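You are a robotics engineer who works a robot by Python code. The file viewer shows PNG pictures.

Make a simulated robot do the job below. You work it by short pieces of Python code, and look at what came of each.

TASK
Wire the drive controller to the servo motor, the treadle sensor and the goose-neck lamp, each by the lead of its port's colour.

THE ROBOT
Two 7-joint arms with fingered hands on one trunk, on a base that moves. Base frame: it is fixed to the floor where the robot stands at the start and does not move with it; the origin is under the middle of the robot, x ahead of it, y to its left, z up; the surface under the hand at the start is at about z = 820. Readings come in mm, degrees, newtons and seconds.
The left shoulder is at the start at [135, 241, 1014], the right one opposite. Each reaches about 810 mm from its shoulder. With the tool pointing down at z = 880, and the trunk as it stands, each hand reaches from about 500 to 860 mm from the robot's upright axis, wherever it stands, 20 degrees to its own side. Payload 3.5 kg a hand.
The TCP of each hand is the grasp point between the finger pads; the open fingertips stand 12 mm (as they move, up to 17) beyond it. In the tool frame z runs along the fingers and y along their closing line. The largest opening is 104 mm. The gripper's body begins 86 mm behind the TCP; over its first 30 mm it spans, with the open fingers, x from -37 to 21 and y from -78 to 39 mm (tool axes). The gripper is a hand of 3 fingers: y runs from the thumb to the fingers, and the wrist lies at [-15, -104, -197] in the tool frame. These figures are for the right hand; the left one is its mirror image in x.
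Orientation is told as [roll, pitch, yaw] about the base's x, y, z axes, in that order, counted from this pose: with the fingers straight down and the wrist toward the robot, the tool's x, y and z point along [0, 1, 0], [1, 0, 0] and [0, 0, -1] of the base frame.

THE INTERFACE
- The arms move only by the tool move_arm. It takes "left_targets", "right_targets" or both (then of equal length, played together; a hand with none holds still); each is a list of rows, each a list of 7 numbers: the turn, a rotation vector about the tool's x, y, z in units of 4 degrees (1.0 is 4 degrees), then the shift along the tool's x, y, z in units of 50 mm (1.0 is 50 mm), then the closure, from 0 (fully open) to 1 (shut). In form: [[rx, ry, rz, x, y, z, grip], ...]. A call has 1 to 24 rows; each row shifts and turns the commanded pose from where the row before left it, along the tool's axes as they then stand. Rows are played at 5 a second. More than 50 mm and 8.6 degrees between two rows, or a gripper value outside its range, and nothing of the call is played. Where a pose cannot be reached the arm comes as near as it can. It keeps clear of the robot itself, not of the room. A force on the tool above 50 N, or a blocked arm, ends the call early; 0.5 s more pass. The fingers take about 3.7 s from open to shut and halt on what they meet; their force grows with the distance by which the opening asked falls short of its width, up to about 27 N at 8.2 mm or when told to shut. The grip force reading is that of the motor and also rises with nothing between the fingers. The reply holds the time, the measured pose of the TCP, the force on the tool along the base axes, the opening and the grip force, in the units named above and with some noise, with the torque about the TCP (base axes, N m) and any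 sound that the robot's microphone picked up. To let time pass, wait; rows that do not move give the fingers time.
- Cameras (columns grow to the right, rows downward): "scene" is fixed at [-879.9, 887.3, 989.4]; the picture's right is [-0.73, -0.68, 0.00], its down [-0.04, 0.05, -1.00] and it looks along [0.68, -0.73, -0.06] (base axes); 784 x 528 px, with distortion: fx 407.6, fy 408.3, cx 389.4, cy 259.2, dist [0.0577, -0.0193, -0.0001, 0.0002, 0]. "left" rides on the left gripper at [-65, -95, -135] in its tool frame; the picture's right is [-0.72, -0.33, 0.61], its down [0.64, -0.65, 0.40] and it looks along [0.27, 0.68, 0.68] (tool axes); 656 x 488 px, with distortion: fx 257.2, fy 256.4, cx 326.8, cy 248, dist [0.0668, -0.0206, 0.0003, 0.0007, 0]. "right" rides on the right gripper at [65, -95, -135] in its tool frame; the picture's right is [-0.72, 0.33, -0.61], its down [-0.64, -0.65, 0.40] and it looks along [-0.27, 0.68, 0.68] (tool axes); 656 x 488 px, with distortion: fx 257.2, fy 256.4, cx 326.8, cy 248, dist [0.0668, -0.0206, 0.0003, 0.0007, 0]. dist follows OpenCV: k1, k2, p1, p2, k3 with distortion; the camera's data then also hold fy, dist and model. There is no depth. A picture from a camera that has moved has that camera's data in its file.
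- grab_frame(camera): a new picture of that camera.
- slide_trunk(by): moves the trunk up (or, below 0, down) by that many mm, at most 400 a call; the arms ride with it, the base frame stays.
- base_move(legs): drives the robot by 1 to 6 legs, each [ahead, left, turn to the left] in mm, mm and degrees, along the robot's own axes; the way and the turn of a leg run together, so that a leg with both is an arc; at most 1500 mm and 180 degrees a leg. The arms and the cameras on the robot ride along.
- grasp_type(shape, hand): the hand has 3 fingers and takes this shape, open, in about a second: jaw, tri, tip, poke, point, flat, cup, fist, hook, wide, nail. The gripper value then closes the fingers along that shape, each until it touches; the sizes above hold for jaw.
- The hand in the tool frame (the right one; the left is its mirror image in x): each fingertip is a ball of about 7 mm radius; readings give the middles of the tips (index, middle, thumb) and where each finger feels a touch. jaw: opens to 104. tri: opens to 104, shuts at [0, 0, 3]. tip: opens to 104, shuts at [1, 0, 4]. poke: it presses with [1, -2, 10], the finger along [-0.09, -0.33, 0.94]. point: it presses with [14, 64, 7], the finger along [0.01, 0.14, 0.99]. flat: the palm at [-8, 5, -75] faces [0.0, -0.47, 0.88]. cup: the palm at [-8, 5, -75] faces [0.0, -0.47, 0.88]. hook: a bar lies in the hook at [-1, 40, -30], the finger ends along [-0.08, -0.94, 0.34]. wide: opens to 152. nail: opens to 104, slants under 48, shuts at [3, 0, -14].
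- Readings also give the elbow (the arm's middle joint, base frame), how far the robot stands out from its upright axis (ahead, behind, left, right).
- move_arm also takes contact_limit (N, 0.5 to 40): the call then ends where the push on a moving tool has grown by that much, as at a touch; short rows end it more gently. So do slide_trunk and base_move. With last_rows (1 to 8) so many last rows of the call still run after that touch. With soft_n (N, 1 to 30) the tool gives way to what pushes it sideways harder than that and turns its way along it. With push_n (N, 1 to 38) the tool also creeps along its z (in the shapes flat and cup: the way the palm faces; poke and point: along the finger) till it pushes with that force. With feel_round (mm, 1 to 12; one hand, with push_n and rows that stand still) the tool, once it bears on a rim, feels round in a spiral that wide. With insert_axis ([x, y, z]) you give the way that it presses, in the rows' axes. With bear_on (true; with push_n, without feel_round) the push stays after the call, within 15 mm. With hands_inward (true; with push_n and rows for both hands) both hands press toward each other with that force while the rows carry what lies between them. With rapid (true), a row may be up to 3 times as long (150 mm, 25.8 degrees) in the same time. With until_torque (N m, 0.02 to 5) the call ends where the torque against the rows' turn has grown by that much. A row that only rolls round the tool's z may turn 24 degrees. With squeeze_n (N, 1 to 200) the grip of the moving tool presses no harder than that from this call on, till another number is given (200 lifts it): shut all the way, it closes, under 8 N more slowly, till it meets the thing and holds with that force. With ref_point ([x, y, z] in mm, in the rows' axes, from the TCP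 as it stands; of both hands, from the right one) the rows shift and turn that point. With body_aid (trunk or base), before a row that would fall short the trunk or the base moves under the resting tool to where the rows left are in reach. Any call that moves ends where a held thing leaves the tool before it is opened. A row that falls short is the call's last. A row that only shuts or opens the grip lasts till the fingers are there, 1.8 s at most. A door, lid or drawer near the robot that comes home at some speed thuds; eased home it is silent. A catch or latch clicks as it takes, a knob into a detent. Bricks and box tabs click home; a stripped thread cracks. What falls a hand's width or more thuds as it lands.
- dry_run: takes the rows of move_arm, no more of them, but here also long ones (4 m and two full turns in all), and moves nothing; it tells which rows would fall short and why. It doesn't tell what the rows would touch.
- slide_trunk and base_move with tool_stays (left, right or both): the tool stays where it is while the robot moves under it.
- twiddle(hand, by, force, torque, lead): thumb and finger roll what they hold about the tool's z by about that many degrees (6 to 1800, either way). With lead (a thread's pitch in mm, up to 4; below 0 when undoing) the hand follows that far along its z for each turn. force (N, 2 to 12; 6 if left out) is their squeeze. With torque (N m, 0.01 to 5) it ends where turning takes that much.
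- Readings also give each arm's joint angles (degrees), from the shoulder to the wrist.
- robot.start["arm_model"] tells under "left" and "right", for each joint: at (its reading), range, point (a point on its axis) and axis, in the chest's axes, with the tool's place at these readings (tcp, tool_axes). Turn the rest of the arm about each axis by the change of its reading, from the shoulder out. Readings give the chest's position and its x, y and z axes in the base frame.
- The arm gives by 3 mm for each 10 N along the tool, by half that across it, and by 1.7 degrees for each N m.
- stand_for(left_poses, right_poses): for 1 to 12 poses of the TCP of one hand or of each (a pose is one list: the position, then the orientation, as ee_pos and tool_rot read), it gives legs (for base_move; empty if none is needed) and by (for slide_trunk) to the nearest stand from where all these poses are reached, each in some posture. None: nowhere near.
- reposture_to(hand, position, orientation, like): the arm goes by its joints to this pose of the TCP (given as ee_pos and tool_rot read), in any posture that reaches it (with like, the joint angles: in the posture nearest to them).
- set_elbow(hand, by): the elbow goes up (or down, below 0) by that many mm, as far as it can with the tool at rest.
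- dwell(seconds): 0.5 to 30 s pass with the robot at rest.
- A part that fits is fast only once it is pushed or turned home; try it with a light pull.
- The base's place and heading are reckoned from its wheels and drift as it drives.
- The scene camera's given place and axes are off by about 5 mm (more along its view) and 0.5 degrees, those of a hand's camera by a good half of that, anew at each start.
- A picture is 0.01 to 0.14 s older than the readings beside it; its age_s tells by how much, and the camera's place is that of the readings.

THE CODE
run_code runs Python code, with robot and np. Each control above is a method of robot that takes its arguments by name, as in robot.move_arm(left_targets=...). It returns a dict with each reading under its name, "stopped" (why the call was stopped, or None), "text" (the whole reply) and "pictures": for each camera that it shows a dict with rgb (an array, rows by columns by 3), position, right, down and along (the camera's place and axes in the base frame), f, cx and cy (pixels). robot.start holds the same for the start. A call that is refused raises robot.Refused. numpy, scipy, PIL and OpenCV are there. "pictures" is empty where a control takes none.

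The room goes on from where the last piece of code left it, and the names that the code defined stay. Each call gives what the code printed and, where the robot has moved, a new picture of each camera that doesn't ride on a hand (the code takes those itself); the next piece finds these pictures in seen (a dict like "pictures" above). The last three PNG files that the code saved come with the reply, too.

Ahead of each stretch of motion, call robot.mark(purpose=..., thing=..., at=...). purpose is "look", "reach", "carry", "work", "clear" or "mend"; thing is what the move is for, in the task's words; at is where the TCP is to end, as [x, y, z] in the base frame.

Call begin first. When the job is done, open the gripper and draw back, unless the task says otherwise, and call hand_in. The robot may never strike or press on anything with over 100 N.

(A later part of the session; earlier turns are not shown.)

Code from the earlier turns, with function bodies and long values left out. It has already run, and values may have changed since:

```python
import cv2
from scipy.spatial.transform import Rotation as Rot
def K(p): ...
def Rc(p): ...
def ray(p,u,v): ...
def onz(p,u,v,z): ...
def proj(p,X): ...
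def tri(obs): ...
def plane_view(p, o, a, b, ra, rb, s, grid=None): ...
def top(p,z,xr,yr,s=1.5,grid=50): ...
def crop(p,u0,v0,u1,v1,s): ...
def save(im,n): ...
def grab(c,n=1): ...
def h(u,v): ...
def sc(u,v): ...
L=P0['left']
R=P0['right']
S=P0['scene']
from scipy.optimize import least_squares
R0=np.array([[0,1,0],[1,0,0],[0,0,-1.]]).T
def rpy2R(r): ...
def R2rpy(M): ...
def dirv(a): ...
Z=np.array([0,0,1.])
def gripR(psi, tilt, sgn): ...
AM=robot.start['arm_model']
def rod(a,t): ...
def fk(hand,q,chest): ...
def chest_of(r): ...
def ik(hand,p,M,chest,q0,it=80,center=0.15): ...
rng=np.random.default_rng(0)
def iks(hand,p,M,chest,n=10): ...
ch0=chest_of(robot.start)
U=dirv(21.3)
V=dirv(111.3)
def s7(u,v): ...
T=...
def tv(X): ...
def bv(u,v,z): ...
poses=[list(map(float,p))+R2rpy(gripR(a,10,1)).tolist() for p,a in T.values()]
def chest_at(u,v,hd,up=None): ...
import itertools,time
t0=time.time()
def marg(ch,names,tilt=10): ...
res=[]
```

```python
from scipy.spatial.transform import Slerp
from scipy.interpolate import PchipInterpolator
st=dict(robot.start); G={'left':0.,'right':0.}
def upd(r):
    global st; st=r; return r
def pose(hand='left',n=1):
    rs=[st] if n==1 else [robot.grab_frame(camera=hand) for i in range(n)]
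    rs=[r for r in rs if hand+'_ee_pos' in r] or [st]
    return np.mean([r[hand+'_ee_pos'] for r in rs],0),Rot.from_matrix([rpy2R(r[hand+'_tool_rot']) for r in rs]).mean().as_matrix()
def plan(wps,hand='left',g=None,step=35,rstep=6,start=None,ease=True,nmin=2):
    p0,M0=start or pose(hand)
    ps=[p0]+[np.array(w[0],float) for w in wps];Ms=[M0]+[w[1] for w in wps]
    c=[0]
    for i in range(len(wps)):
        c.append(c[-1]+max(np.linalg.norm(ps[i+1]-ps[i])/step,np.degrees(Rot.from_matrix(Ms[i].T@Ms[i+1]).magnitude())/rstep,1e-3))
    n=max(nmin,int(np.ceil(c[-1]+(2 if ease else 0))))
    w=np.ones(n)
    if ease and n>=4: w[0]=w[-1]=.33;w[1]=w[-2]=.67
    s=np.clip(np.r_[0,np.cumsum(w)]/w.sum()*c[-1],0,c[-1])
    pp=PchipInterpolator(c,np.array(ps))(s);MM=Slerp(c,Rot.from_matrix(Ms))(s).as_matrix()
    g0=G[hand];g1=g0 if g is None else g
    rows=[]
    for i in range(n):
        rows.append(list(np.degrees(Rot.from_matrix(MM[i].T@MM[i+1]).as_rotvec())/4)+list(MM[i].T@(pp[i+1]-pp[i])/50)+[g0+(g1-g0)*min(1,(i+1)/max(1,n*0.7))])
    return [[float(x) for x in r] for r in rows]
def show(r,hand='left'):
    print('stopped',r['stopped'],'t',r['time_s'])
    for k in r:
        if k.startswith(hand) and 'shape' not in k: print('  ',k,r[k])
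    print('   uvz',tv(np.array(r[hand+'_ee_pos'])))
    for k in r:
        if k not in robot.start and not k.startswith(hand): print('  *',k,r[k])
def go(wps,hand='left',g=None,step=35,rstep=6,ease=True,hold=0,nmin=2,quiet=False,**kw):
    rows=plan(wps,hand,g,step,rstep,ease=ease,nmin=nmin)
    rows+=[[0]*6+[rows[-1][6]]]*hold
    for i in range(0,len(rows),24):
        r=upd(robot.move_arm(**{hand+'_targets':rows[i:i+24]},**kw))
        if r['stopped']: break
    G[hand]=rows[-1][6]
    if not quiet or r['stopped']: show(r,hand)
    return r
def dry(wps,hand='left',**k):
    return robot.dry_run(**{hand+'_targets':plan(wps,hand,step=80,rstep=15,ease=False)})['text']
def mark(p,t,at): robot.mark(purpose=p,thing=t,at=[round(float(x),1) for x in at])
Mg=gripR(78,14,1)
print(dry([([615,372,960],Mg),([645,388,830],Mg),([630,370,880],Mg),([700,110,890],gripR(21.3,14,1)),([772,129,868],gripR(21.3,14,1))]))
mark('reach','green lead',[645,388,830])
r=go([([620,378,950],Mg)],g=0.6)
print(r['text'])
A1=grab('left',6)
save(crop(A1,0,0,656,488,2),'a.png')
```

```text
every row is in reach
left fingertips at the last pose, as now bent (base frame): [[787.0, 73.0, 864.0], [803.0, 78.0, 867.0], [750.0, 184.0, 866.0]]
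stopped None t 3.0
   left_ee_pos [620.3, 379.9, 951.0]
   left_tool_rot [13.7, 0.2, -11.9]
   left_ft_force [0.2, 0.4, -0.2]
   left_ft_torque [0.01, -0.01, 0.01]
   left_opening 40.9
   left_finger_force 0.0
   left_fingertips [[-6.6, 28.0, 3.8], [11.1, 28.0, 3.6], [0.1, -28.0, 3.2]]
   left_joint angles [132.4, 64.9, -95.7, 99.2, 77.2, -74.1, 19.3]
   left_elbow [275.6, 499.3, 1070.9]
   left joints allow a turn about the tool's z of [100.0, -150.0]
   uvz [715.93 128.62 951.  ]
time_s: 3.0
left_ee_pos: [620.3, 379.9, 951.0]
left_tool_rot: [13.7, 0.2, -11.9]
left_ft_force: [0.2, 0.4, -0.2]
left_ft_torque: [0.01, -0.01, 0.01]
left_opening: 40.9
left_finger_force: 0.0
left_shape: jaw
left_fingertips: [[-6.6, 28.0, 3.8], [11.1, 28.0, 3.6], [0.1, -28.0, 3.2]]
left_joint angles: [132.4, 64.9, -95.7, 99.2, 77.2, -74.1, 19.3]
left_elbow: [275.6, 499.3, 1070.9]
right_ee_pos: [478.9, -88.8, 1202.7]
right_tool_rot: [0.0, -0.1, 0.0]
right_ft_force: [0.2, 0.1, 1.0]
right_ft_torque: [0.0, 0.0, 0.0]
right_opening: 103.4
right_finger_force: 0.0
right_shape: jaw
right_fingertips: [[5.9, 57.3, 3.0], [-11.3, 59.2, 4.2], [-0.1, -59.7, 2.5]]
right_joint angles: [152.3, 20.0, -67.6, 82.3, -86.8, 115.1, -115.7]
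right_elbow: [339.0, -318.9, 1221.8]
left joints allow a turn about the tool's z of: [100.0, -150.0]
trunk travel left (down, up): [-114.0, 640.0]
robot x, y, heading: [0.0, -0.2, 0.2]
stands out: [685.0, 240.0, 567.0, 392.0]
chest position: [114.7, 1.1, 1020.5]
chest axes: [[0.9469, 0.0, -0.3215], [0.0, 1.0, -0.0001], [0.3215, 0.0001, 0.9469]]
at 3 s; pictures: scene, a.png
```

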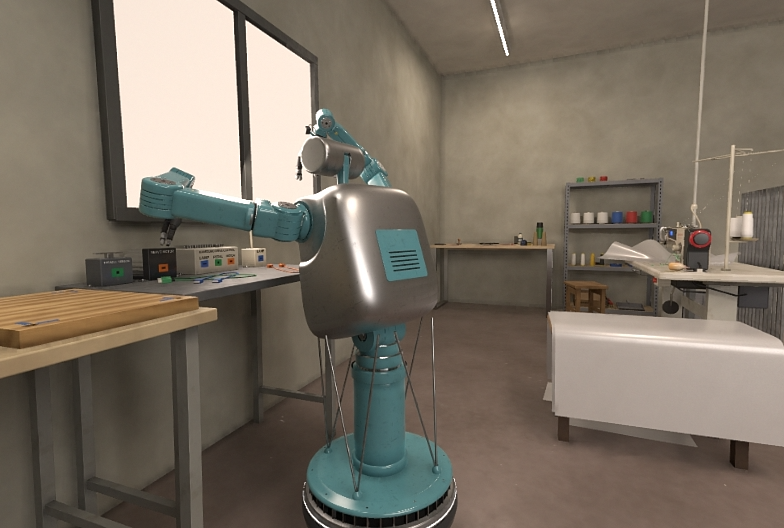

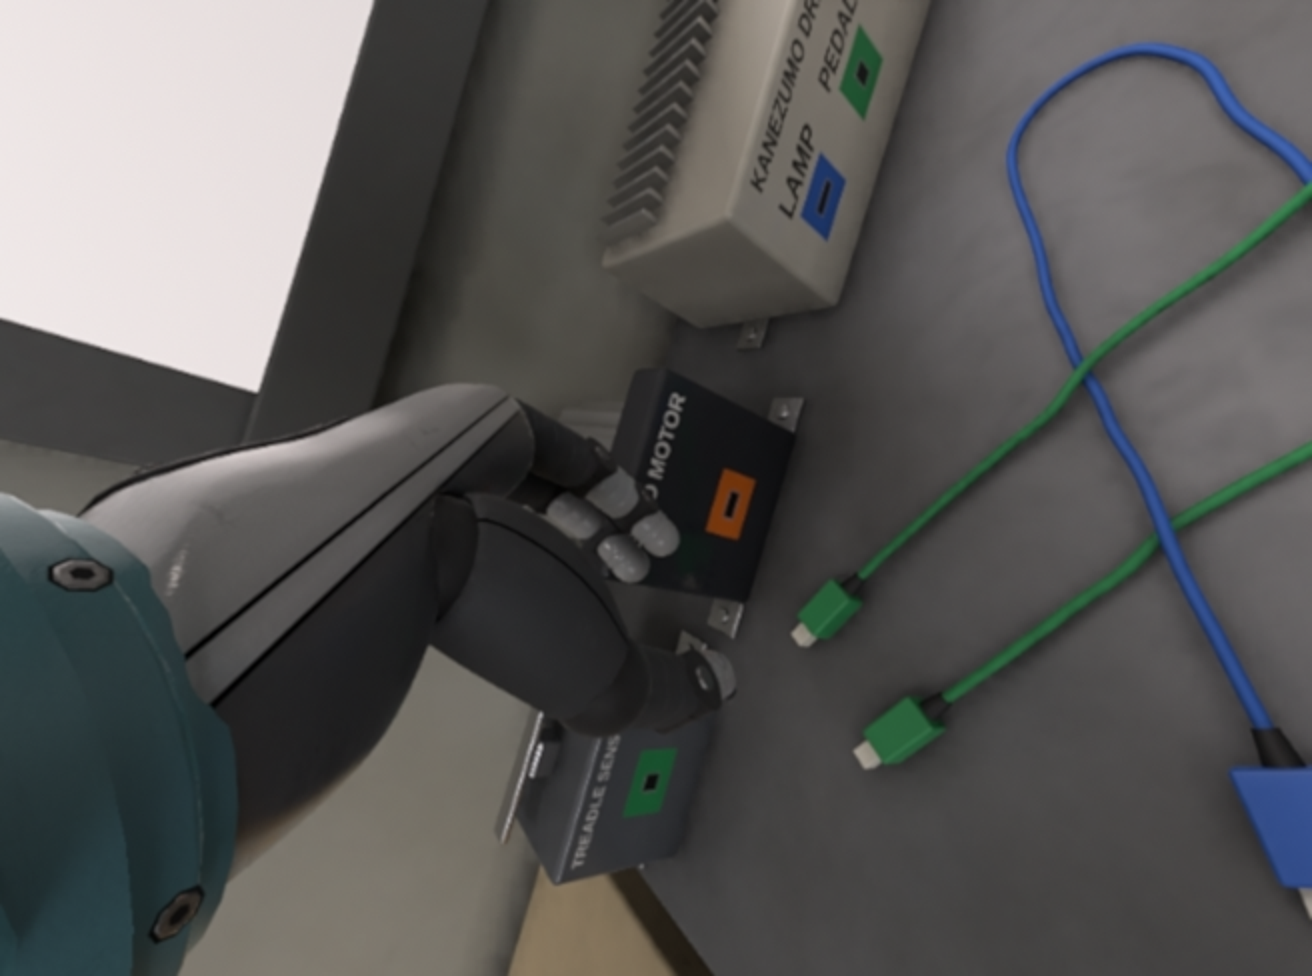

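```python
def cropg(p,u0,v0,u1,v1,s,gain=1.0,tick=10):
    im=np.clip(crop(p,u0,v0,u1,v1,s).astype(float)*gain,0,255).astype(np.uint8)
    return im
def un(u0,v0,s): return lambda u,v:(u0+(u+.5)/s-.5,v0+(v+.5)/s-.5)
save(cropg(A1,385,275,485,395,9,1.5),'a.png')
S1=grab('scene',10)
save(cropg(S1,130,190,210,295,10,1.3),'b.png')
im=cropg(A1,230,180,390,380,5,1.7)
p,M=pose()
for t in st['left_fingertips']:
    X=p+M@np.array(t);uv=proj(A1,X);rad=7*257/((X-A1['position'])@A1['along'])
    cv2.circle(im,(int((uv[0]-230+.5)*5),int((uv[1]-180+.5)*5)),int(rad*5),(255,0,0),1)
save(im,'c.png')
print(robot.grab_frame(camera='left').keys())
```

```text
dict_keys(['stopped', 'text', 'taken', 'pictures'])
at 3 s; pictures: a.png, b.png, c.png
```

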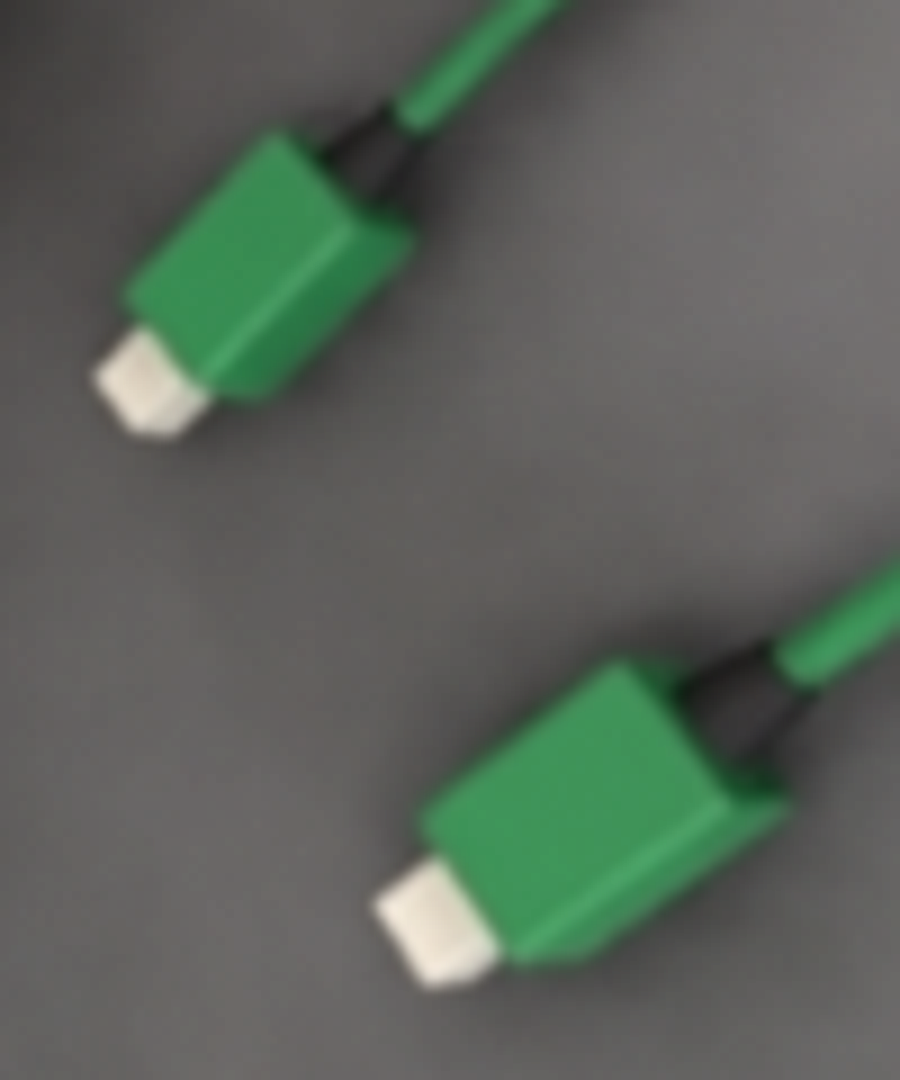

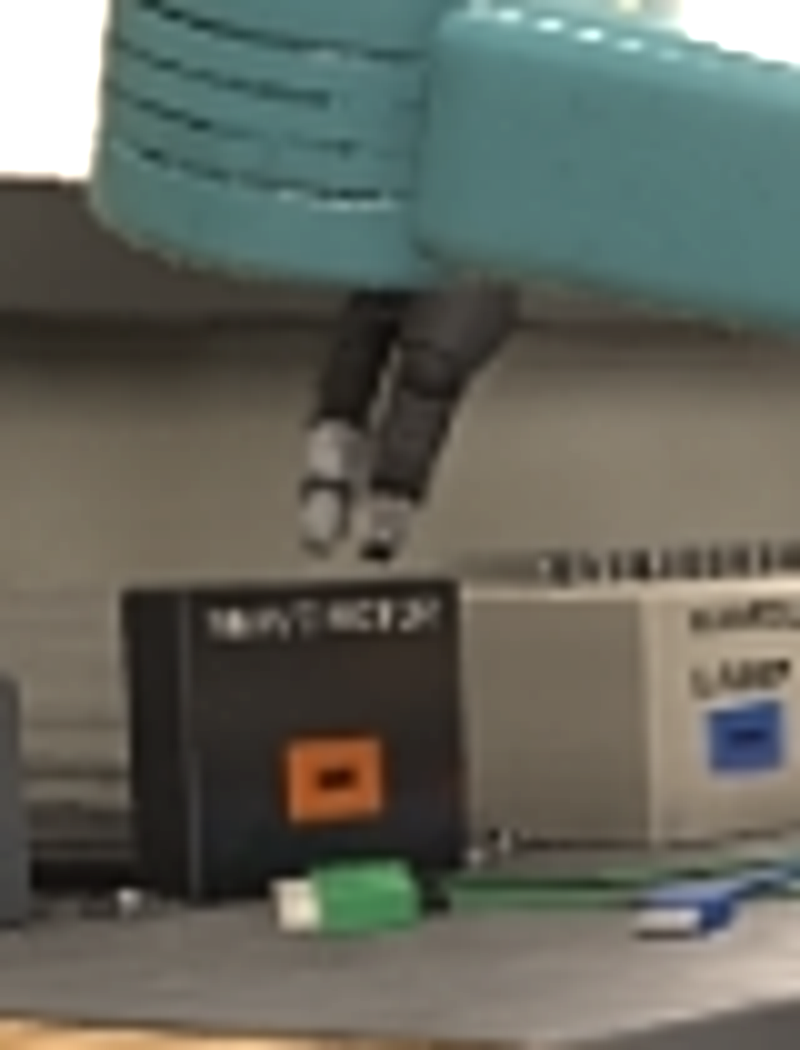

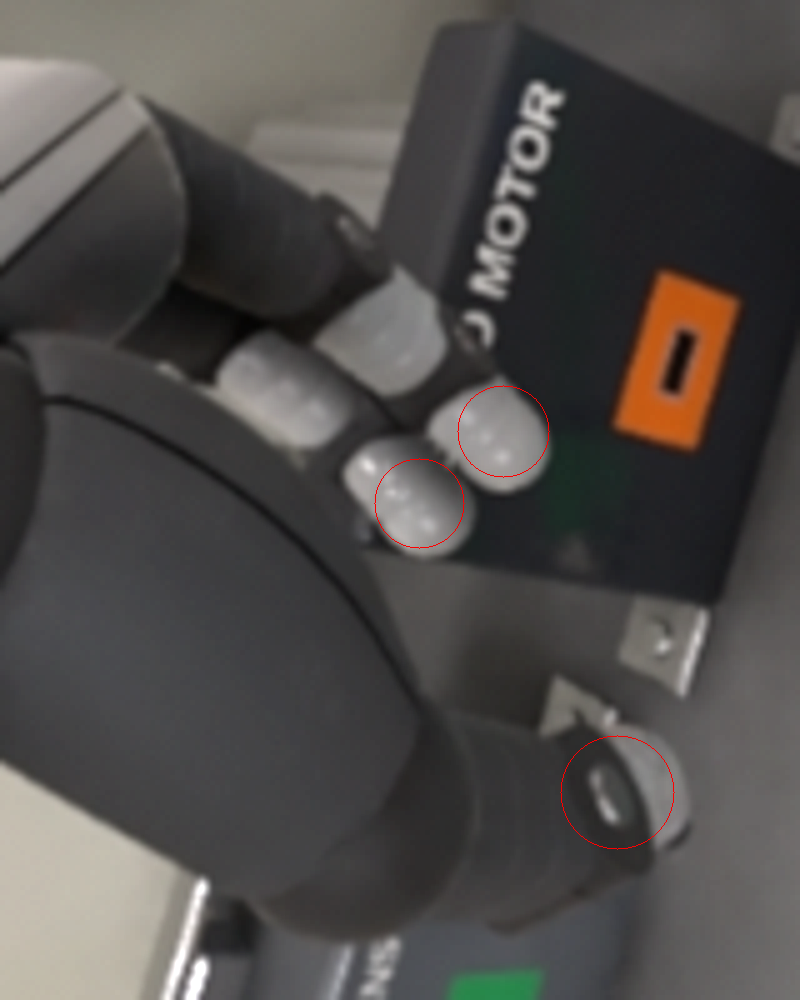

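```python
p,M=pose()
f=un(230,180,5)
for n,uv,x in [('dip',(468,340),-14),('pip',(345,225),-15),('th ip',(607,793),-9)]:
    d=M.T@ray(A1,*f(*uv));c=M.T@(A1['position']-p);print(n,c+d*(x-c[0])/d[0])
from scipy.ndimage import map_coordinates,label,binary_fill_holes,gaussian_filter
def colsig(rgb,col):
    r,g,b=[rgb[...,i].astype(float) for i in range(3)]
    return {'g':g-(r+b)/2,'b':b-(r+g)/2,'o':r-b}[col]
def norm_pts(p,uv): return cv2.undistortPointsIter(np.array(uv,float).reshape(-1,1,2),K(p),np.array(p['dist'],float),None,None,(3,100,1e-10)).reshape(-1,2)
def plate_pts(p,u,v,col,w=45):
    from skimage import measure
def outline(p,u,v,col,w=45,s=6):
    u0=max(0,int(u-w));v0=max(0,int(v-w))
    sg=colsig(p['rgb'],col)[v0:int(v+w),u0:int(u+w)]
    sg=cv2.resize(sg,None,fx=s,fy=s,interpolation=cv2.INTER_CUBIC)
    cu,cv_=int((u-u0+.5)*s),int((v-v0+.5)*s)
    hi=np.percentile(sg[max(0,cv_-9*s):cv_+9*s,max(0,cu-9*s):cu+9*s],90);lo=np.median(sg)
    for it in range(2):
        m=binary_fill_holes(sg>(hi+lo)/2);lb,_=label(m);m=(lb==lb[cv_,cu]).astype(np.uint8)
        ring=(cv2.dilate(m,np.ones((7*s,7*s),np.uint8))-cv2.dilate(m,np.ones((4*s,4*s),np.uint8)))>0
        lo=np.median(sg[ring]);hi=np.percentile(sg[m>0],75)
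    c=max(cv2.findContours(m,cv2.RETR_EXTERNAL,cv2.CHAIN_APPROX_NONE)[0],key=len)[:,0,:]
    return (c+.5)/s-.5+[u0,v0]
def quad(p,u,v,col,w=45):
    c=outline(p,u,v,col,w);n=norm_pts(p,c)*1000
    hull=cv2.convexHull(n.astype(np.float32))
    for e in np.linspace(.01,.1,30):
        a=cv2.approxPolyDP(hull,e*cv2.arcLength(hull,True),True)[:,0,:]
        if len(a)<=4: break
    for it in range(2):
        ls=[]
        for i in range(4):
            A,B=a[i],a[(i+1)%4];Ln=np.linalg.norm(B-A);d=(B-A)/Ln;nn=np.array([-d[1],d[0]])
            t=(n-A)@d/Ln;k=(t>.2)&(t<.8)&(np.abs((n-A)@nn)<10)
            mu=n[k].mean(0);nv=np.linalg.svd(n[k]-mu)[2][1];ls.append(np.r_[nv,-nv@mu])
        a=np.array([np.cross(ls[i-1],ls[i]) for i in range(4)]);a=a[:,:2]/a[:,2:]
    a=np.c_[a/1000,np.ones(4)]
    ce=np.cross(np.cross(a[0],a[2]),np.cross(a[1],a[3]));ce/=ce[2]
    tp=lambda x:proj(p,p['position']+100*x@np.linalg.inv(Rc(p)))
    return tp(ce),tp(a)
COL={'tread':'g','motor':'o','cl':'b','cp':'g','cm':'o','lamp':'b'}
PORT={'tread':bv(786,251,865),'motor':bv(786,88,865),'cl':bv(786,-89,865),'cp':bv(786,-159,865),'cm':bv(786,-230,865),'lamp':bv(786,-420,865)}
OBS={n:[] for n in PORT}
def addobs(pic,names,cam='left',w=45):
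    for n in names:
        uv=proj(pic,PORT[n]);ce,co=quad(pic,*uv,COL[n],w);OBS[n].append((pic,ce,co,cam));print(n,uv,ce)
addobs(L,['motor','cl','cp','cm','lamp'],w=25);addobs(A1,['tread','motor','cl','cp']);addobs(R,['motor','cl','cp','cm','lamp'],'right',30)
def onu(pic,uv,u):
    d=ray(pic,*uv);return pic['position']+d*(u-U@pic['position'])/(U@d)
for n in PORT:
    if len(OBS[n])>1:
        X,e=tri([(o[0],*o[1]) for o in OBS[n]]);print(n,tv(X),e)
    else: X=PORT[n]
    for o in OBS[n]:
        if o[0] is A1: print(np.array([tv(onu(A1,c,U@X)) for c in o[2]]).T)
f=un(385,275,9)
for nm,tops,bots in [('g1',[(278,124),(358,222),(205,388),(118,297)],[(418,238),(262,403)]),('g2',[(620,655),(732,800),(512,962),(413,822)],[(795,803),(588,960)])]:
    for z in [836,838,840]:
        q=np.array([onz(A1,*f(*t),z) for t in tops]);print(nm,z,q.mean(0),np.linalg.norm(q-np.roll(q,1,0),axis=1),q[1:3,:2].ravel(),np.degrees(np.arctan2(*(q[2]+q[3]-q[0]-q[1])[[1,0]])))
    print([onz(A1,*f(*t),820) for t in bots])
f0=un(320,220,7)
print(tri([(A1,*f(150,385)),(L,*f0(162,536))]),tri([(A1,*f(437,922)),(L,*f0(186,699))]))
```

```text
dip [-14.    32.61 -10.81]
pip [-15.    40.73 -34.32]
th ip [ -9.   -37.76 -18.24]
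motor [336.37 265.37] [336.63 264.78]
cl [375.83 206.27] [376.11 205.74]
cp [391.71 182.59] [391.8  182.36]
cm [408.06 158.25] [407.66 158.84]
lamp [453.18  91.21] [452.11  92.99]
tread [322.28 400.52] [324.84 390.49]
motor [364.79 252.74] [365.04 251.91]
cl [411.82  95.78] [411.35  98.57]
cp [431.3   31.63] [430.32  36.53]
motor [33.48 82.63] [33.93 82.08]
cl [159.23 145.73] [160.77 146.12]
cp [197.25 164.86] [198.54 165.15]
cm [230.56 181.61] [231.08 181.68]
lamp [300.97 216.89] [300.87 216.92]
[[786.   786.   786.   786.  ]
 [223.15 257.51 257.46 223.14]
 [852.84 853.14 877.88 877.79]]
motor [784.89  86.82 866.84] [array([-0.2,  0.1]), array([-0.4, -0.4]), array([-0. ,  0.4])]
[[784.89 784.89 784.89 784.89]
 [ 69.79  69.84 104.68 104.59]
 [878.75 853.39 853.3  878.94]]
cl [790.87 -91.16 860.13] [array([-0.2,  0.3]), array([-0.2, -0.6]), array([0.2, 0.3])]
[[ 790.87  790.87  790.87  790.87]
 [-108.68 -108.63  -73.34  -73.18]
 [ 872.34  847.09  846.97  871.91]]
cp [ 791.79 -161.71  859.08] [array([-0.2,  0.2]), array([-0.3, -0.5]), array([0.1, 0.3])]
[[ 791.79  791.79  791.79  791.79]
 [-179.53 -179.47 -144.1  -144.01]
 [ 870.88  845.84  846.15  870.91]]
cm [ 791.4  -231.82  859.51] [array([-0.1, -0. ]), array([-0. ,  0.1])]
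lamp [ 794.81 -425.01  855.27] [array([ 0., -0.]), array([ 0., -0.])]
g1 836 [639.55 382.61 836.  ] [27.92 13.96 25.61 14.61] [631.09 370.5  633.83 395.96] 83.22875546977286
g1 838 [638.42 381.95 838.  ] [27.68 13.84 25.38 14.48] [630.03 369.94 632.74 395.18] 83.22875546977289
g1 840 [637.29 381.29 840.  ] [27.43 13.72 25.16 14.36] [628.98 369.39 631.66 394.41] 83.22875546977305
[array([633.08, 371.82, 820.  ]), array([636.03, 398.46, 820.  ])]
g2 836 [582.81 399.51 836.  ] [27.24 13.76 26.69 13.52] [573.75 387.46 578.41 413.74] 80.21427425377902
g2 838 [582.18 398.7  838.  ] [27.   13.64 26.46 13.4 ] [573.19 386.76 577.81 412.81] 80.21427425377874
g2 840 [581.54 397.89 840.  ] [26.77 13.52 26.23 13.29] [572.63 386.06 577.21 411.88] 80.21427425377902
[array([574.49, 389.03, 820.  ]), array([578.63, 415.  , 820.  ])]
(array([648.94, 407.63, 818.64]), [array([-0.1,  0.1]), array([ 0., -0.])]) (array([589.51, 423.57, 822.34]), [array([-0.1,  0.1]), array([ 0., -0.])])
at 3 s; pictures: none, as the robot has not moved
```

```python
Mg=gripR(83,12,1)
r=go([([636,379,868],Mg)],g=0.69,step=25)
A2=grab('left',8)
save(cropg(A2,0,0,656,488,2,1.3),'a.png')
save(cropg(A2,335,260,475,420,7,1.5),'b.png')
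R2=grab('right',4);save(cropg(R2,0,0,200,200,4,1.5),'c.png')
```

```text
stopped None t 4.6
   left_ee_pos [636.2, 378.6, 865.9]
   left_tool_rot [12.2, 0.2, -7.1]
   left_ft_force [-0.5, 0.0, -0.5]
   left_ft_torque [0.0, -0.02, 0.02]
   left_opening 32.4
   left_finger_force 0.1
   left_fingertips [[-5.6, 22.9, 4.3], [10.9, 23.2, 3.6], [0.4, -24.3, 2.4]]
   left_joint angles [122.1, 64.9, -98.2, 100.4, 67.9, -65.7, 29.6]
   left_elbow [282.7, 504.4, 1043.4]
   left joints allow a turn about the tool's z of [100.0, -150.0]
   uvz [730.27 121.64 865.9 ]
at 5 s; pictures: scene, a.png, b.png, c.png
```

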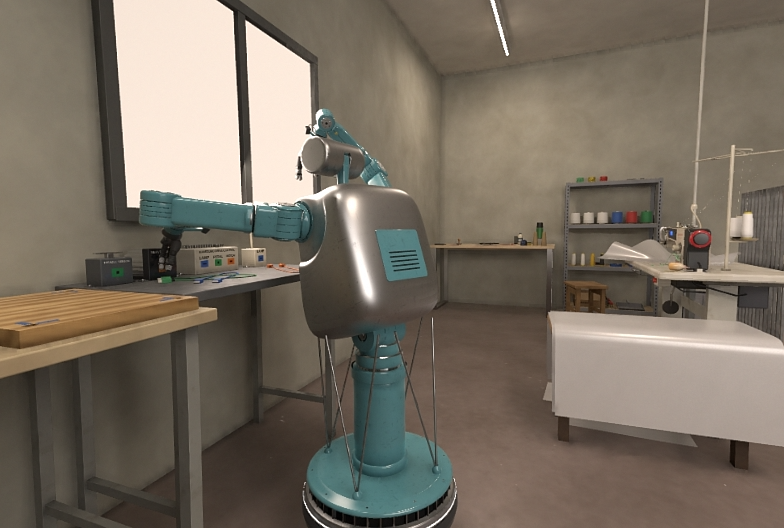

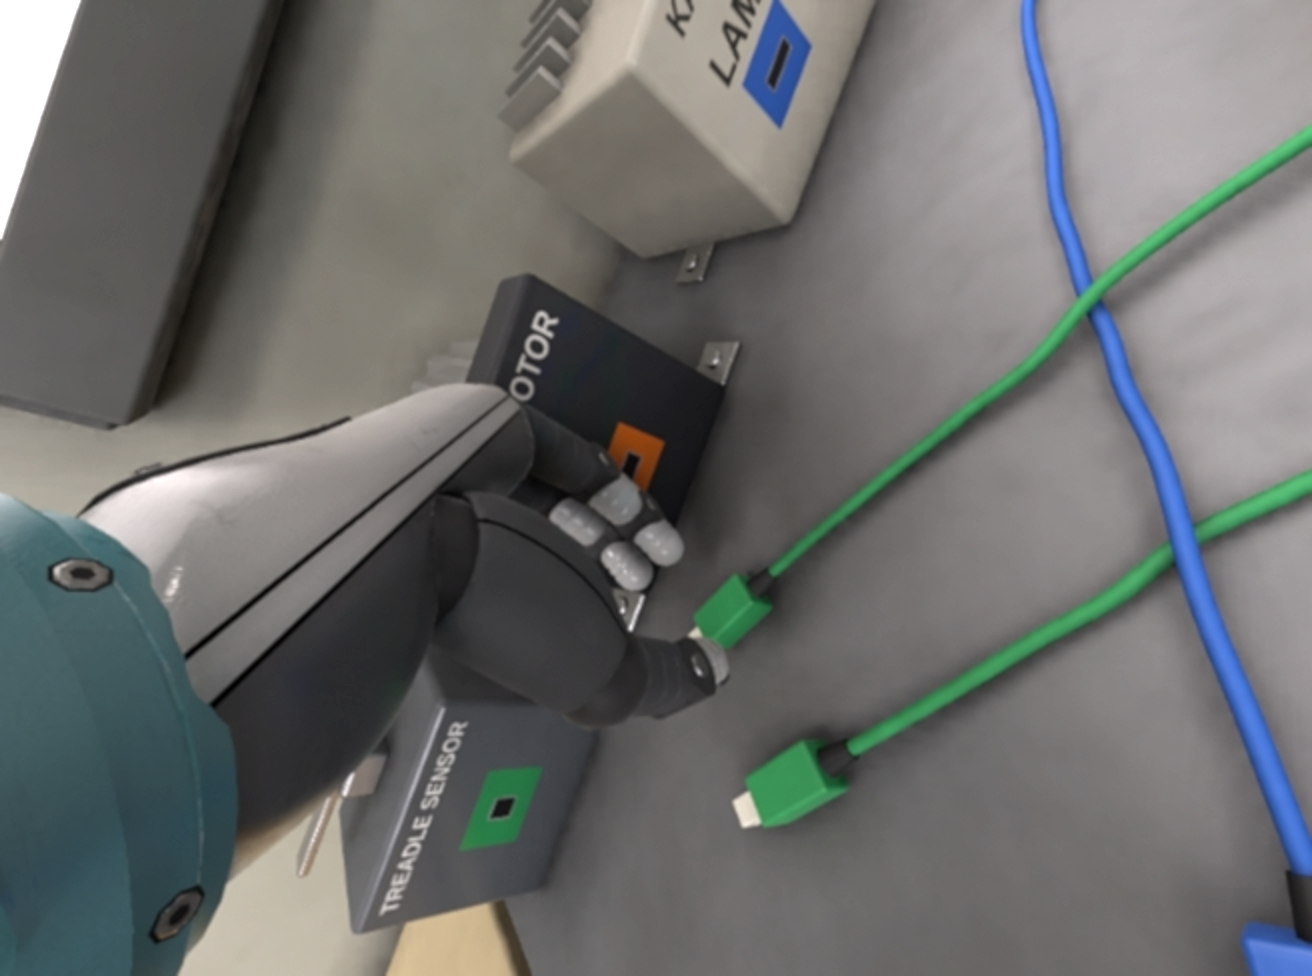

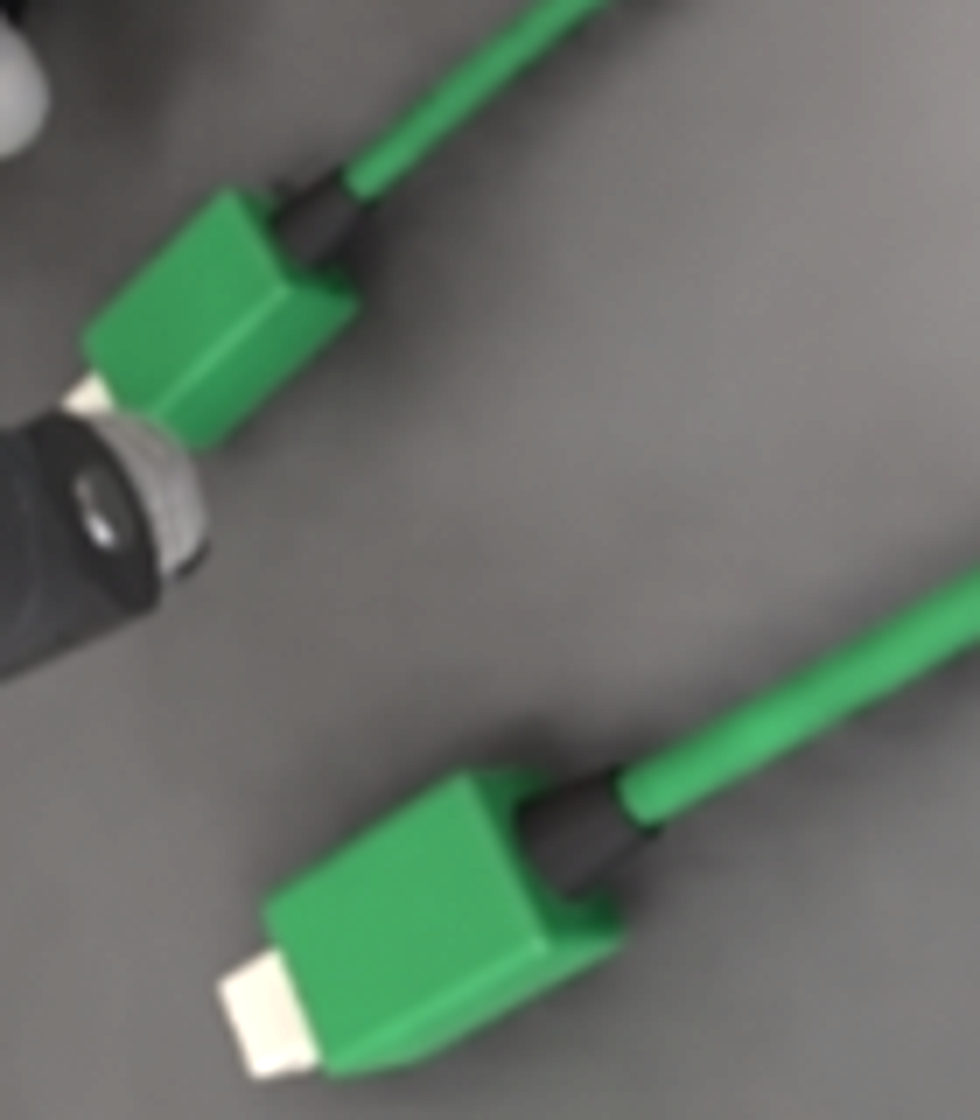

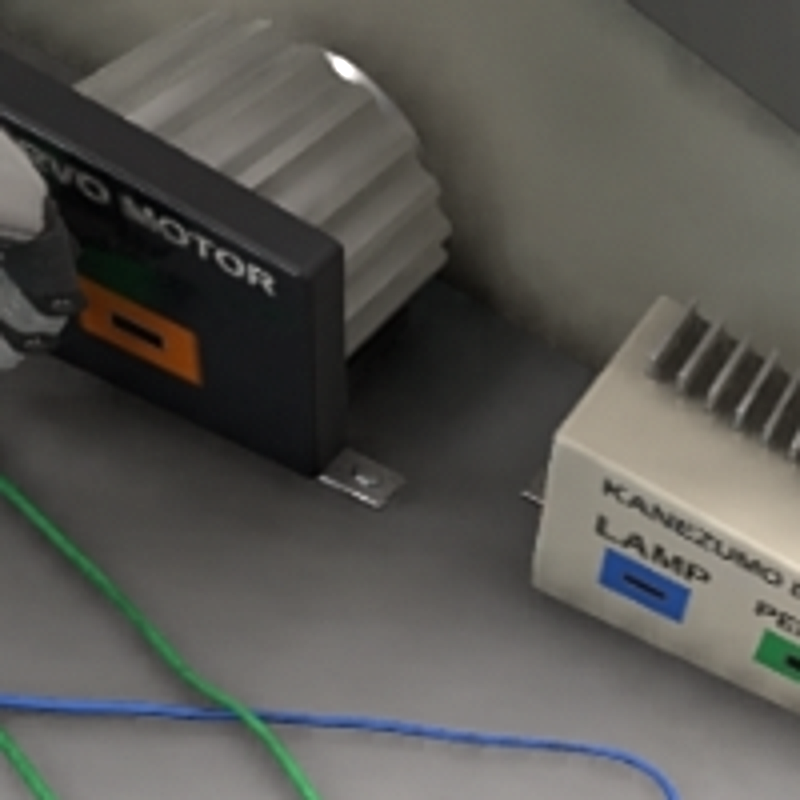

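```python
Ms0=rpy2R(robot.start['left_tool_rot'])
ps=[robot.grab_frame(camera='left')['pictures']['left'] for i in range(4)]
print([q['position'] for q in ps],[q['along']*100 for q in ps])
p,M=pose()
print(M.T@(A2['position']-p),(M.T@Rc(A2)).T*100,(Ms0.T@Rc(L)).T*100)
PORT['tread']=bv(786,240,865)
addobs(A2,['tread'])
for n,uv in [('tread',(299,262)),('motor',(620,230)),('cl',(907,200)),('cp',(1003,192)),('cm',(1093,183)),('lamp',(1301,162))]:
    ce,co=quad(S,*s7(*uv),COL[n],11);OBS[n].append((S,ce,co,'scene'));print(n,ce,s7(*uv))
def adj(pic,d):
    q=dict(pic);M=Rc(pic);q['position']=pic['position']+M@d[:3];M=M@Rot.from_rotvec(np.radians(d[3:6])).as_matrix()
    q['right'],q['down'],q['along']=M.T;return q
f1=un(385,275,9);f2=un(335,260,7)
PTS=[[(A1,f1(278,124)),(A2,f2(230,183))],[(A1,f1(358,222)),(A2,f2(288,287))],[(A1,f1(118,297)),(A2,f2(77,342))],[(A1,f1(418,238)),(A2,f2(362,302))],[(A1,f1(262,403)),(A2,f2(208,450))],
[(A1,f1(620,655)),(A2,f2(465,768))],[(A1,f1(732,800)),(A2,f2(548,947))],[(A1,f1(512,962)),(A2,f2(325,1075))],[(A1,f1(413,822)),(A2,f2(260,908))],[(A1,f1(795,803)),(A2,f2(627,935))],[(A1,f1(588,960)),(A2,f2(415,1062))],
[(A1,f1(150,385)),(L,f0(162,536))],[(A1,f1(437,922)),(L,f0(186,699)),(A2,f2(272,1014))],[(A1,f1(370,906)),(A2,f2(217,984))],[(A1,f1(430,990)),(A2,f2(256,1081))]]
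CAL={c:np.zeros(6) for c in ['left','right','scene']}
def BA(names,PTS,yaw0=21.3,verbose=True,calprior=None,sp=(0.3,0.06)):
    pics=[];cams=[]
    def idx(p,c):
        for i,q in enumerate(pics):
            if q is p: return i
        pics.append(p);cams.append(c);return len(pics)-1
    sg=np.array([[1,1],[1,-1],[-1,-1],[-1,1]])
    ob=[]
    for k,n in enumerate(names):
        for p,ce,co,c in OBS[n]:
            pr=proj(p,PORT[n]+sg[:,:1]*17.5*dirv(yaw0+90)+sg[:,1:]*12.5*Z);pr+=co.mean(0)-pr.mean(0)
            co=co[[np.argmin(np.linalg.norm(co-x,axis=1)) for x in pr]]
            ob.append((k,idx(p,c),co))
    po=[(k,idx(o[0],o[2] if len(o)>2 else 'left'),np.array(o[1])) for k,t in enumerate(PTS) for o in t]
    X0=[tri([(o[0],*o[1]) for o in t])[0] for t in PTS]
    cn=list(CAL);nP=len(pics);nN=len(names)
    x0=np.r_[np.concatenate([CAL[c] for c in cn]),np.zeros(6*nP),np.ravel([PORT[n] for n in names]),yaw0,35,25,np.ravel(X0)]
    def unpack(x):
        a=18+6*nP;b=a+3*nN
        return x[:18].reshape(3,6),x[18:a].reshape(-1,6),x[a:b].reshape(-1,3),x[b:b+3],x[b+3:].reshape(-1,3)
    def res(x):
        cal,pn,po_,(yw,w,hh),X=unpack(x)
        q=[adj(p,cal[cn.index(c)]+pn[i]) for i,(p,c) in enumerate(zip(pics,cams))]
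        r=[cal[0]/[2,2,2,.25,.25,.25] if calprior is None else calprior[1]@(cal[0]-calprior[0]),cal[1]/[2,2,2,.25,.25,.25],cal[2]/[4,4,8,.4,.4,.4],(pn/([sp[0]]*3+[sp[1]]*3)).ravel()]
        for k,i,co in ob:
            e=proj(q[i],po_[k]+sg[:,:1]*w/2*dirv(yw+90)+sg[:,1:]*hh/2*Z)-co;r.append(e.ravel()/0.35)
        for k,i,uv in po: r.append((proj(q[i],X[k])-uv)/0.5)
        cs=[po_[names.index(n)] for n in ['cl','cp','cm'] if n in names]
        for c in cs[1:]: r.append([(c-cs[0])@dirv(yw)/0.05,(c-cs[0])[2]/0.05])
        return np.concatenate(r)
    s=least_squares(res,x0,x_scale='jac');C=np.linalg.inv(s.jac.T@s.jac);sd=unpack(np.sqrt(np.diag(C)));o=unpack(s.x)
    for i,c in enumerate(cn): CAL[c]=o[0][i]
    for i,n in enumerate(names): PORT[n]=o[2][i]
    if verbose:
        print('chi2',2*s.cost,'dof',len(s.fun)-len(x0));print('cal',o[0],sd[0][0]);print('yaw,w,h',o[3],sd[3])
        for i,n in enumerate(names): print(n,o[2][i],tv(o[2][i]),sd[2][i])
    return o,C
o,C=BA(list(PORT),PTS);print(o[4]);print(o[1])
```

```text
[array([530.2, 300.7, 983.8]), array([530.2, 300.7, 983.8]), array([530.2, 300.7, 983.8]), array([530.2, 300.7, 983.8])] [array([ 72.75,  31.83, -60.78]), array([ 72.75,  31.83, -60.78]), array([ 72.75,  31.83, -60.78]), array([ 72.75,  31.83, -60.78])]
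[ -63.52  -95.97 -134.02] [[-71.89 -32.57  61.42]
 [ 64.11 -65.19  40.48]
 [ 26.87  68.47  67.75]] [[-72.   -32.7   61.21]
 [ 64.02 -65.34  40.41]
 [ 26.78  68.29  67.97]]
tread [248.11 402.32] [250.79 403.03]
tread [117.25 271.9 ] (117.28571428571428, 272.0)
motor [163.17 267.33] (163.14285714285714, 267.42857142857144)
cl [203.81 263.53] (204.14285714285714, 263.14285714285717)
cp [217.93 261.96] (217.85714285714286, 262.0)
cm [230.46 260.72] (230.71428571428572, 260.7142857142857)
lamp [260.43 257.71] (260.42857142857144, 257.7142857142857)
chi2 157.95770101890707 dof 168
cal [[-0.21  0.62 -3.69 -0.06  0.01  0.09]
 [-1.16  0.17  3.06 -0.1   0.01 -0.  ]
 [-0.69 -0.67  4.4  -0.6  -0.06  0.43]] [1.62 1.56 1.53 0.11 0.11 0.13]
yaw,w,h [21.1  36.22 26.08] [0.22 0.16 0.18]
tread [647.49 519.02 858.89] [791.8  248.36 858.89] [1.83 1.72 1.74]
motor [704.98 369.59 858.91] [791.07  88.26 858.91] [1.81 1.58 1.86]
cl [770.46 201.51 858.08] [791.03 -92.12 858.08] [1.78 1.58 1.89]
cp [795.79 135.89 858.08] [ 790.79 -162.47  858.08] [1.84 1.61 1.89]
cm [821.02  70.5  858.08] [ 790.55 -232.55  858.08] [1.91 1.66 1.89]
lamp [ 890.4  -107.28  856.97] [ 790.61 -423.39  856.97] [2.76 1.99 2.5 ]
[[644.2  370.06 833.12]
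 [630.88 372.74 831.86]
 [648.4  398.81 832.1 ]
 [632.19 373.64 817.02]
 [635.08 400.74 817.34]
 [585.79 387.62 831.91]
 [571.14 389.4  834.02]
 [576.33 416.62 833.12]
 [590.74 415.59 831.15]
 [571.56 390.29 819.93]
 [575.8  416.43 820.2 ]
 [644.12 407.08 823.08]
 [584.37 421.89 828.99]
 [589.94 426.55 828.61]
 [581.28 427.13 829.21]]
[[-0.07  0.32 -0.17 -0.06 -0.01 -0.  ]
 [ 0.05 -0.32  0.14  0.05  0.01 -0.01]
 [-0.   -0.    0.01 -0.01 -0.    0.01]
 [ 0.02  0.01 -0.06  0.01  0.    0.02]
 [-0.03  0.    0.07 -0.01  0.   -0.  ]]
at 5 s; pictures: none, as the robot has not moved
```

```python
for i in range(3):
    r=upd(robot.dwell(seconds=0.5));q=grab('left');p,M=pose()
    print(r['time_s'],r['left_ee_pos'],r['left_tool_rot'],r['left_ft_force'],q['position'],q['along']*100,M.T@(q['position']-p),r['left_joint angles'],r['robot x, y, heading'])
print(rpy2R([13.7,.2,-11.9]).T@(A1['position']-[620.3,379.9,951.0]))
print(grab('right')['position'],R['position'],R2['position'])
```

```text
5.1 [636.2, 378.7, 866.2] [12.2, 0.1, -7.2] [0.2, 0.2, -0.1] [530.2 300.8 984. ] [ 72.78  31.84 -60.74] [ -63.67  -95.61 -134.12] [122.1, 64.9, -98.2, 100.4, 67.9, -65.7, 29.5] [0.0, -0.2, 0.2]
5.6 [636.2, 378.8, 866.3] [12.3, 0.1, -7.1] [0.8, 0.3, -0.6] [530.1 300.8 984.2] [ 72.8   31.84 -60.72] [ -63.36  -95.85 -134.31] [122.1, 64.9, -98.2, 100.4, 67.9, -65.7, 29.5] [0.0, -0.2, 0.2]
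6.1 [636.2, 378.7, 866.3] [12.3, 0.1, -7.2] [1.1, -0.5, -0.3] [530.1 300.8 984.1] [ 72.79  31.84 -60.73] [ -63.44  -95.71 -134.23] [122.1, 64.9, -98.2, 100.4, 67.9, -65.7, 29.5] [0.0, -0.2, 0.2]
[ -64.79  -93.7  -133.52]
[ 383.4  -24.6 1338.6] [ 383.4  -24.6 1338.6] [ 383.4  -24.6 1338.6]
at 6 s; pictures: scene
```

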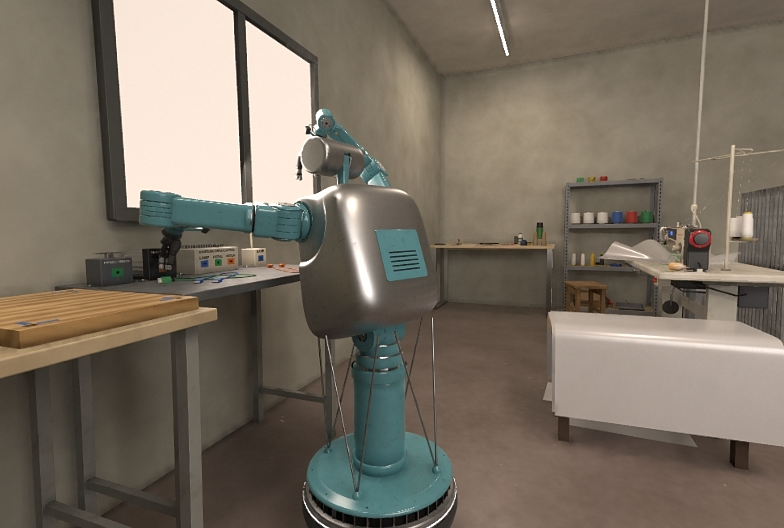

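```python
Rm=Rot.from_matrix([Ms0.T@Rc(L),rpy2R([13.7,.2,-11.9]).T@Rc(A1),rpy2R([12.25,.15,-7.15]).T@Rc(A2)]).mean().as_matrix()
tm=np.array([-65,-95,-135.])
def cpose(pic):
    M=Rot.from_matrix(Rc(pic)).as_matrix()@Rm.T;return pic['position']-M@tm,M
def cal(pic): return adj(pic,CAL['left'])
def draw_tips(im,pic,tips,u0,v0,s,rad=7):
    p,M=cpose(pic);q=cal(pic)
    for t in tips:
        X=p+M@np.array(t);uv=proj(q,X);rr=rad*257/((X-q['position'])@q['along'])
        cv2.circle(im,(int((uv[0]-u0+.5)*s),int((uv[1]-v0+.5)*s)),int(rr*s),(255,0,0),1)
    return im
a=draw_tips(cropg(A2,280,230,400,425,5,1.5),A2,[[-6,23.2,3.8],[11,23.2,3.8],[0,-24,3]],280,230,5)
b=draw_tips(cropg(L,280,230,400,425,5,1.2),L,[[-6,58,3],[11,59,4],[0,-59.6,2.3]],280,230,5)
save(np.hstack([a,b]),'a.png')
print(cpose(A2)[0],R2rpy(cpose(A2)[1]))
```

```text
[635.71 380.4  865.51] [12.27  0.11 -7.15]
at 6 s; pictures: a.png
```

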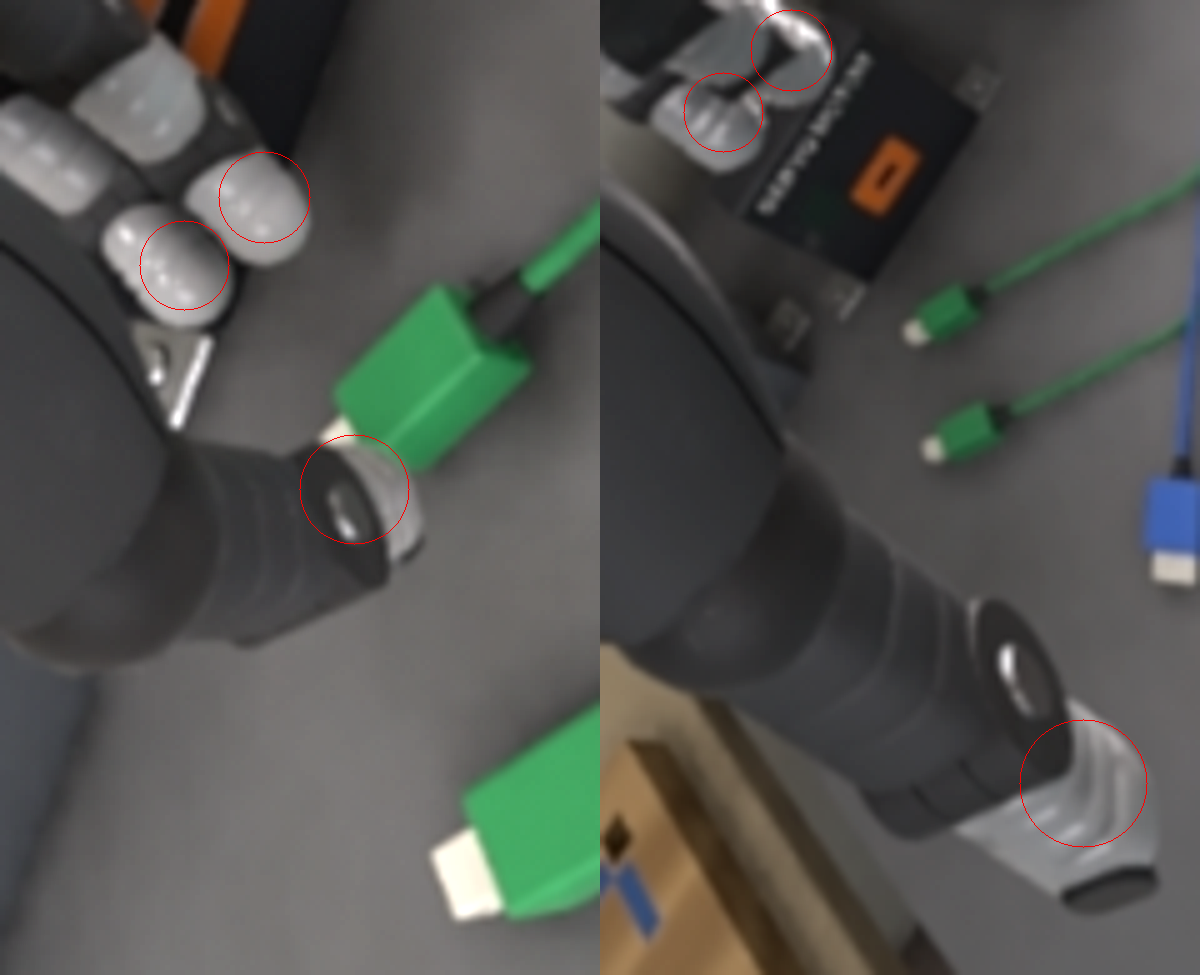

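```python
ft=un(280,230,5)
TIPO=[(A2,[-6,23.2,3.8],ft(264,215)),(A2,[11,23.2,3.8],ft(186,279)),(L,[-6,58,3],ft(193,63)),(L,[11,59,4],ft(123,129))]
def rt(c):
    r=[c/[2,2,2,.25,.25,.25]]
    for pic,t,uv in TIPO:
        p,M=cpose(pic);r.append((proj(adj(pic,c),p+M@np.array(t))-uv)/1.5)
    return np.concatenate(r)
s=least_squares(rt,np.zeros(6));CP=(s.x,np.linalg.cholesky(s.jac.T@s.jac).T);print(s.x)
o,C=BA(list(PORT),PTS,calprior=CP,sp=(0.6,0.1));print(o[4]);print(o[1])
# box model fit of a plug from corner observations: key (a,b,c): a front(+1)/rear(-1), b left(+1)/right(-1), c top(+1)/bottom(-1)
def plugR(yaw,pitch=0,roll=0): return Rot.from_euler('ZYX',[yaw,-pitch,roll],degrees=True).as_matrix()
keys=[(-1,-1,1),(-1,1,1),(1,-1,1),(-1,1,-1),(1,1,-1),(-1,-1,1),(-1,1,1),(1,1,1),(1,-1,1),(-1,1,-1),(1,1,-1)]
def rr(x):
    r=[]
    for i,k in enumerate(keys):
        j=0 if i<5 else 1
        X=np.r_[x[3*j:3*j+2],x[6]]+plugR(x[3*j+2])@(np.array(k)*x[7:10]/2)
        for pic,uv in PTS[i]: r.append(proj(cal(pic),X)-uv)
    for i,sg in [(13,-1),(14,1)]:
        X=np.r_[x[3:5],x[6]]+plugR(x[5])@[x[7]/2+x[10],sg*x[11]/2,x[11]/2*.9]
        for pic,uv in PTS[i]: r.append(proj(cal(pic),X)-uv)
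    return np.concatenate(r)
s=least_squares(rr,[640,386,83,582,402,80,825,28,14,14,10,8]);print(s.x,np.std(s.fun))
```

```text
[-0.35 -1.11 -0.19  0.07 -0.02  0.  ]
chi2 154.38684291802355 dof 168
cal [[-0.38 -1.29 -3.01  0.02 -0.01  0.09]
 [-0.4   0.04  3.39 -0.09  0.1   0.05]
 [-0.59 -0.54  4.19 -0.53 -0.04  0.38]] [0.73 0.72 1.53 0.13 0.14 0.14]
yaw,w,h [21.08 36.25 26.1 ] [0.22 0.17 0.18]
tread [649.69 517.97 858.96] [793.46 246.59 858.96] [1.48 1.32 1.42]
motor [707.09 368.3  859.18] [792.57  86.29 859.18] [1.59 1.03 1.53]
cl [772.26 200.06 858.69] [792.18 -94.13 858.69] [1.75 0.98 1.57]
cp [797.58 134.37 858.69] [ 791.9  -164.53  858.69] [1.86 1.03 1.57]
cm [822.78  68.97 858.69] [ 791.63 -234.62  858.69] [2.01 1.09 1.57]
lamp [ 891.94 -108.92  857.74] [ 791.45 -425.48  857.74] [3.02 1.53 2.23]
[[646.54 368.89 832.86]
 [633.21 371.61 831.53]
 [650.75 397.73 831.86]
 [634.57 372.52 816.58]
 [637.45 399.7  816.97]
 [587.99 386.62 831.42]
 [573.29 388.43 833.53]
 [578.48 415.68 832.75]
 [592.94 414.64 830.78]
 [573.72 389.33 819.35]
 [577.96 415.51 819.75]
 [645.47 405.33 824.53]
 [586.51 420.86 828.78]
 [592.14 425.62 828.25]
 [583.44 426.21 828.86]]
[[-0.27  0.48 -0.16 -0.05 -0.04 -0.01]
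 [ 0.06 -0.5   0.17  0.03  0.   -0.01]
 [-0.01 -0.01  0.02 -0.03 -0.    0.02]
 [ 0.12  0.18 -0.3  -0.01  0.02  0.04]
 [-0.04  0.    0.3  -0.01  0.02  0.01]]
[638.82 382.35  83.18 581.56 399.11  79.89 829.81  26.93  13.97  12.64  10.3    8.26] 0.5670526220188364
at 6 s; pictures: none, as the robot has not moved
```

```python
def rpose(hand='left'): return np.array(st[hand+'_ee_pos']),rpy2R(st[hand+'_tool_rot'])
def pose(hand='left'):
    return cpose(robot.grab_frame(camera='left')['pictures']['left']) if hand=='left' else rpose(hand)
Mg=gripR(83,10,1)
mark('reach','green lead',[640.3,378.2,830])
r=go([([640.3,378.2,848],Mg),([640.3,378.2,826],Mg)],step=3.5,ease=False,contact_limit=3)
print(r['text'][:400])
A3=grab('left',8);print(cpose(A3)[0],R2rpy(cpose(A3)[1]))
save(cropg(A3,0,0,656,488,2,1.3),'a.png')
save(cropg(A3,285,245,395,355,9,1.5),'b.png')
```

```text
stopped stopped in row 12 (left hand): the force on the tool changed by as much as was asked; the commanded pose now lies on the row's line, as far along as the tool got t 9.2
   left_ee_pos [640.8, 375.0, 832.5]
   left_tool_rot [9.8, -0.2, -7.0]
   left_ft_force [0.1, 0.6, 0.3]
   left_ft_torque [0.03, 0.01, 0.03]
   left_opening 32.8
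   left_finger_force 0.0
   left_fingertips [[-5.6, 22.9, 4.3], [10.9, 23.2, 3.6], [0.4, -24.3, 2.4]]
   left_touch [[-10.8, 23.9, 11.8], None, None]
   left_joint angles [119.4, 64.8, -100.9, 99.3, 67.0, -59.7, 31.6]
   left_elbow [286.9, 503.2, 1035.6]
   left joints allow a turn about the tool's z of [100.0, -150.0]
   uvz [733.25 116.61 832.5 ]
  * stopped in row 12 (left hand) the force on the tool changed by as much as was asked; the commanded pose now lies on the row's line, as far along as the tool got
time_s: 9.2
left_ee_pos: [640.8, 375.0, 832.5]
left_tool_rot: [9.8, -0.2, -7.0]
left_ft_force: [0.1, 0.6, 0.3]
left_ft_torque: [0.03, 0.01, 0.03]
left_opening: 32.8
left_finger_force: 0.0
left_shape: jaw
left_fingertips: [[-5.6, 22.9, 4.3], [10.9, 23.2, 3.6], [0.4, -24.3, 2.4]]
left_touch: [[-10.8, 23.9, 11.8], -, -]
left_joint angles: [119.4, 64.8, -100.9, 99.3, 67.0, -59.7, 31.6]
left_elbow: [28
[641.73 374.93 832.  ] [ 9.81 -0.27 -7.12]
at 9 s; pictures: scene, a.png, b.png
```

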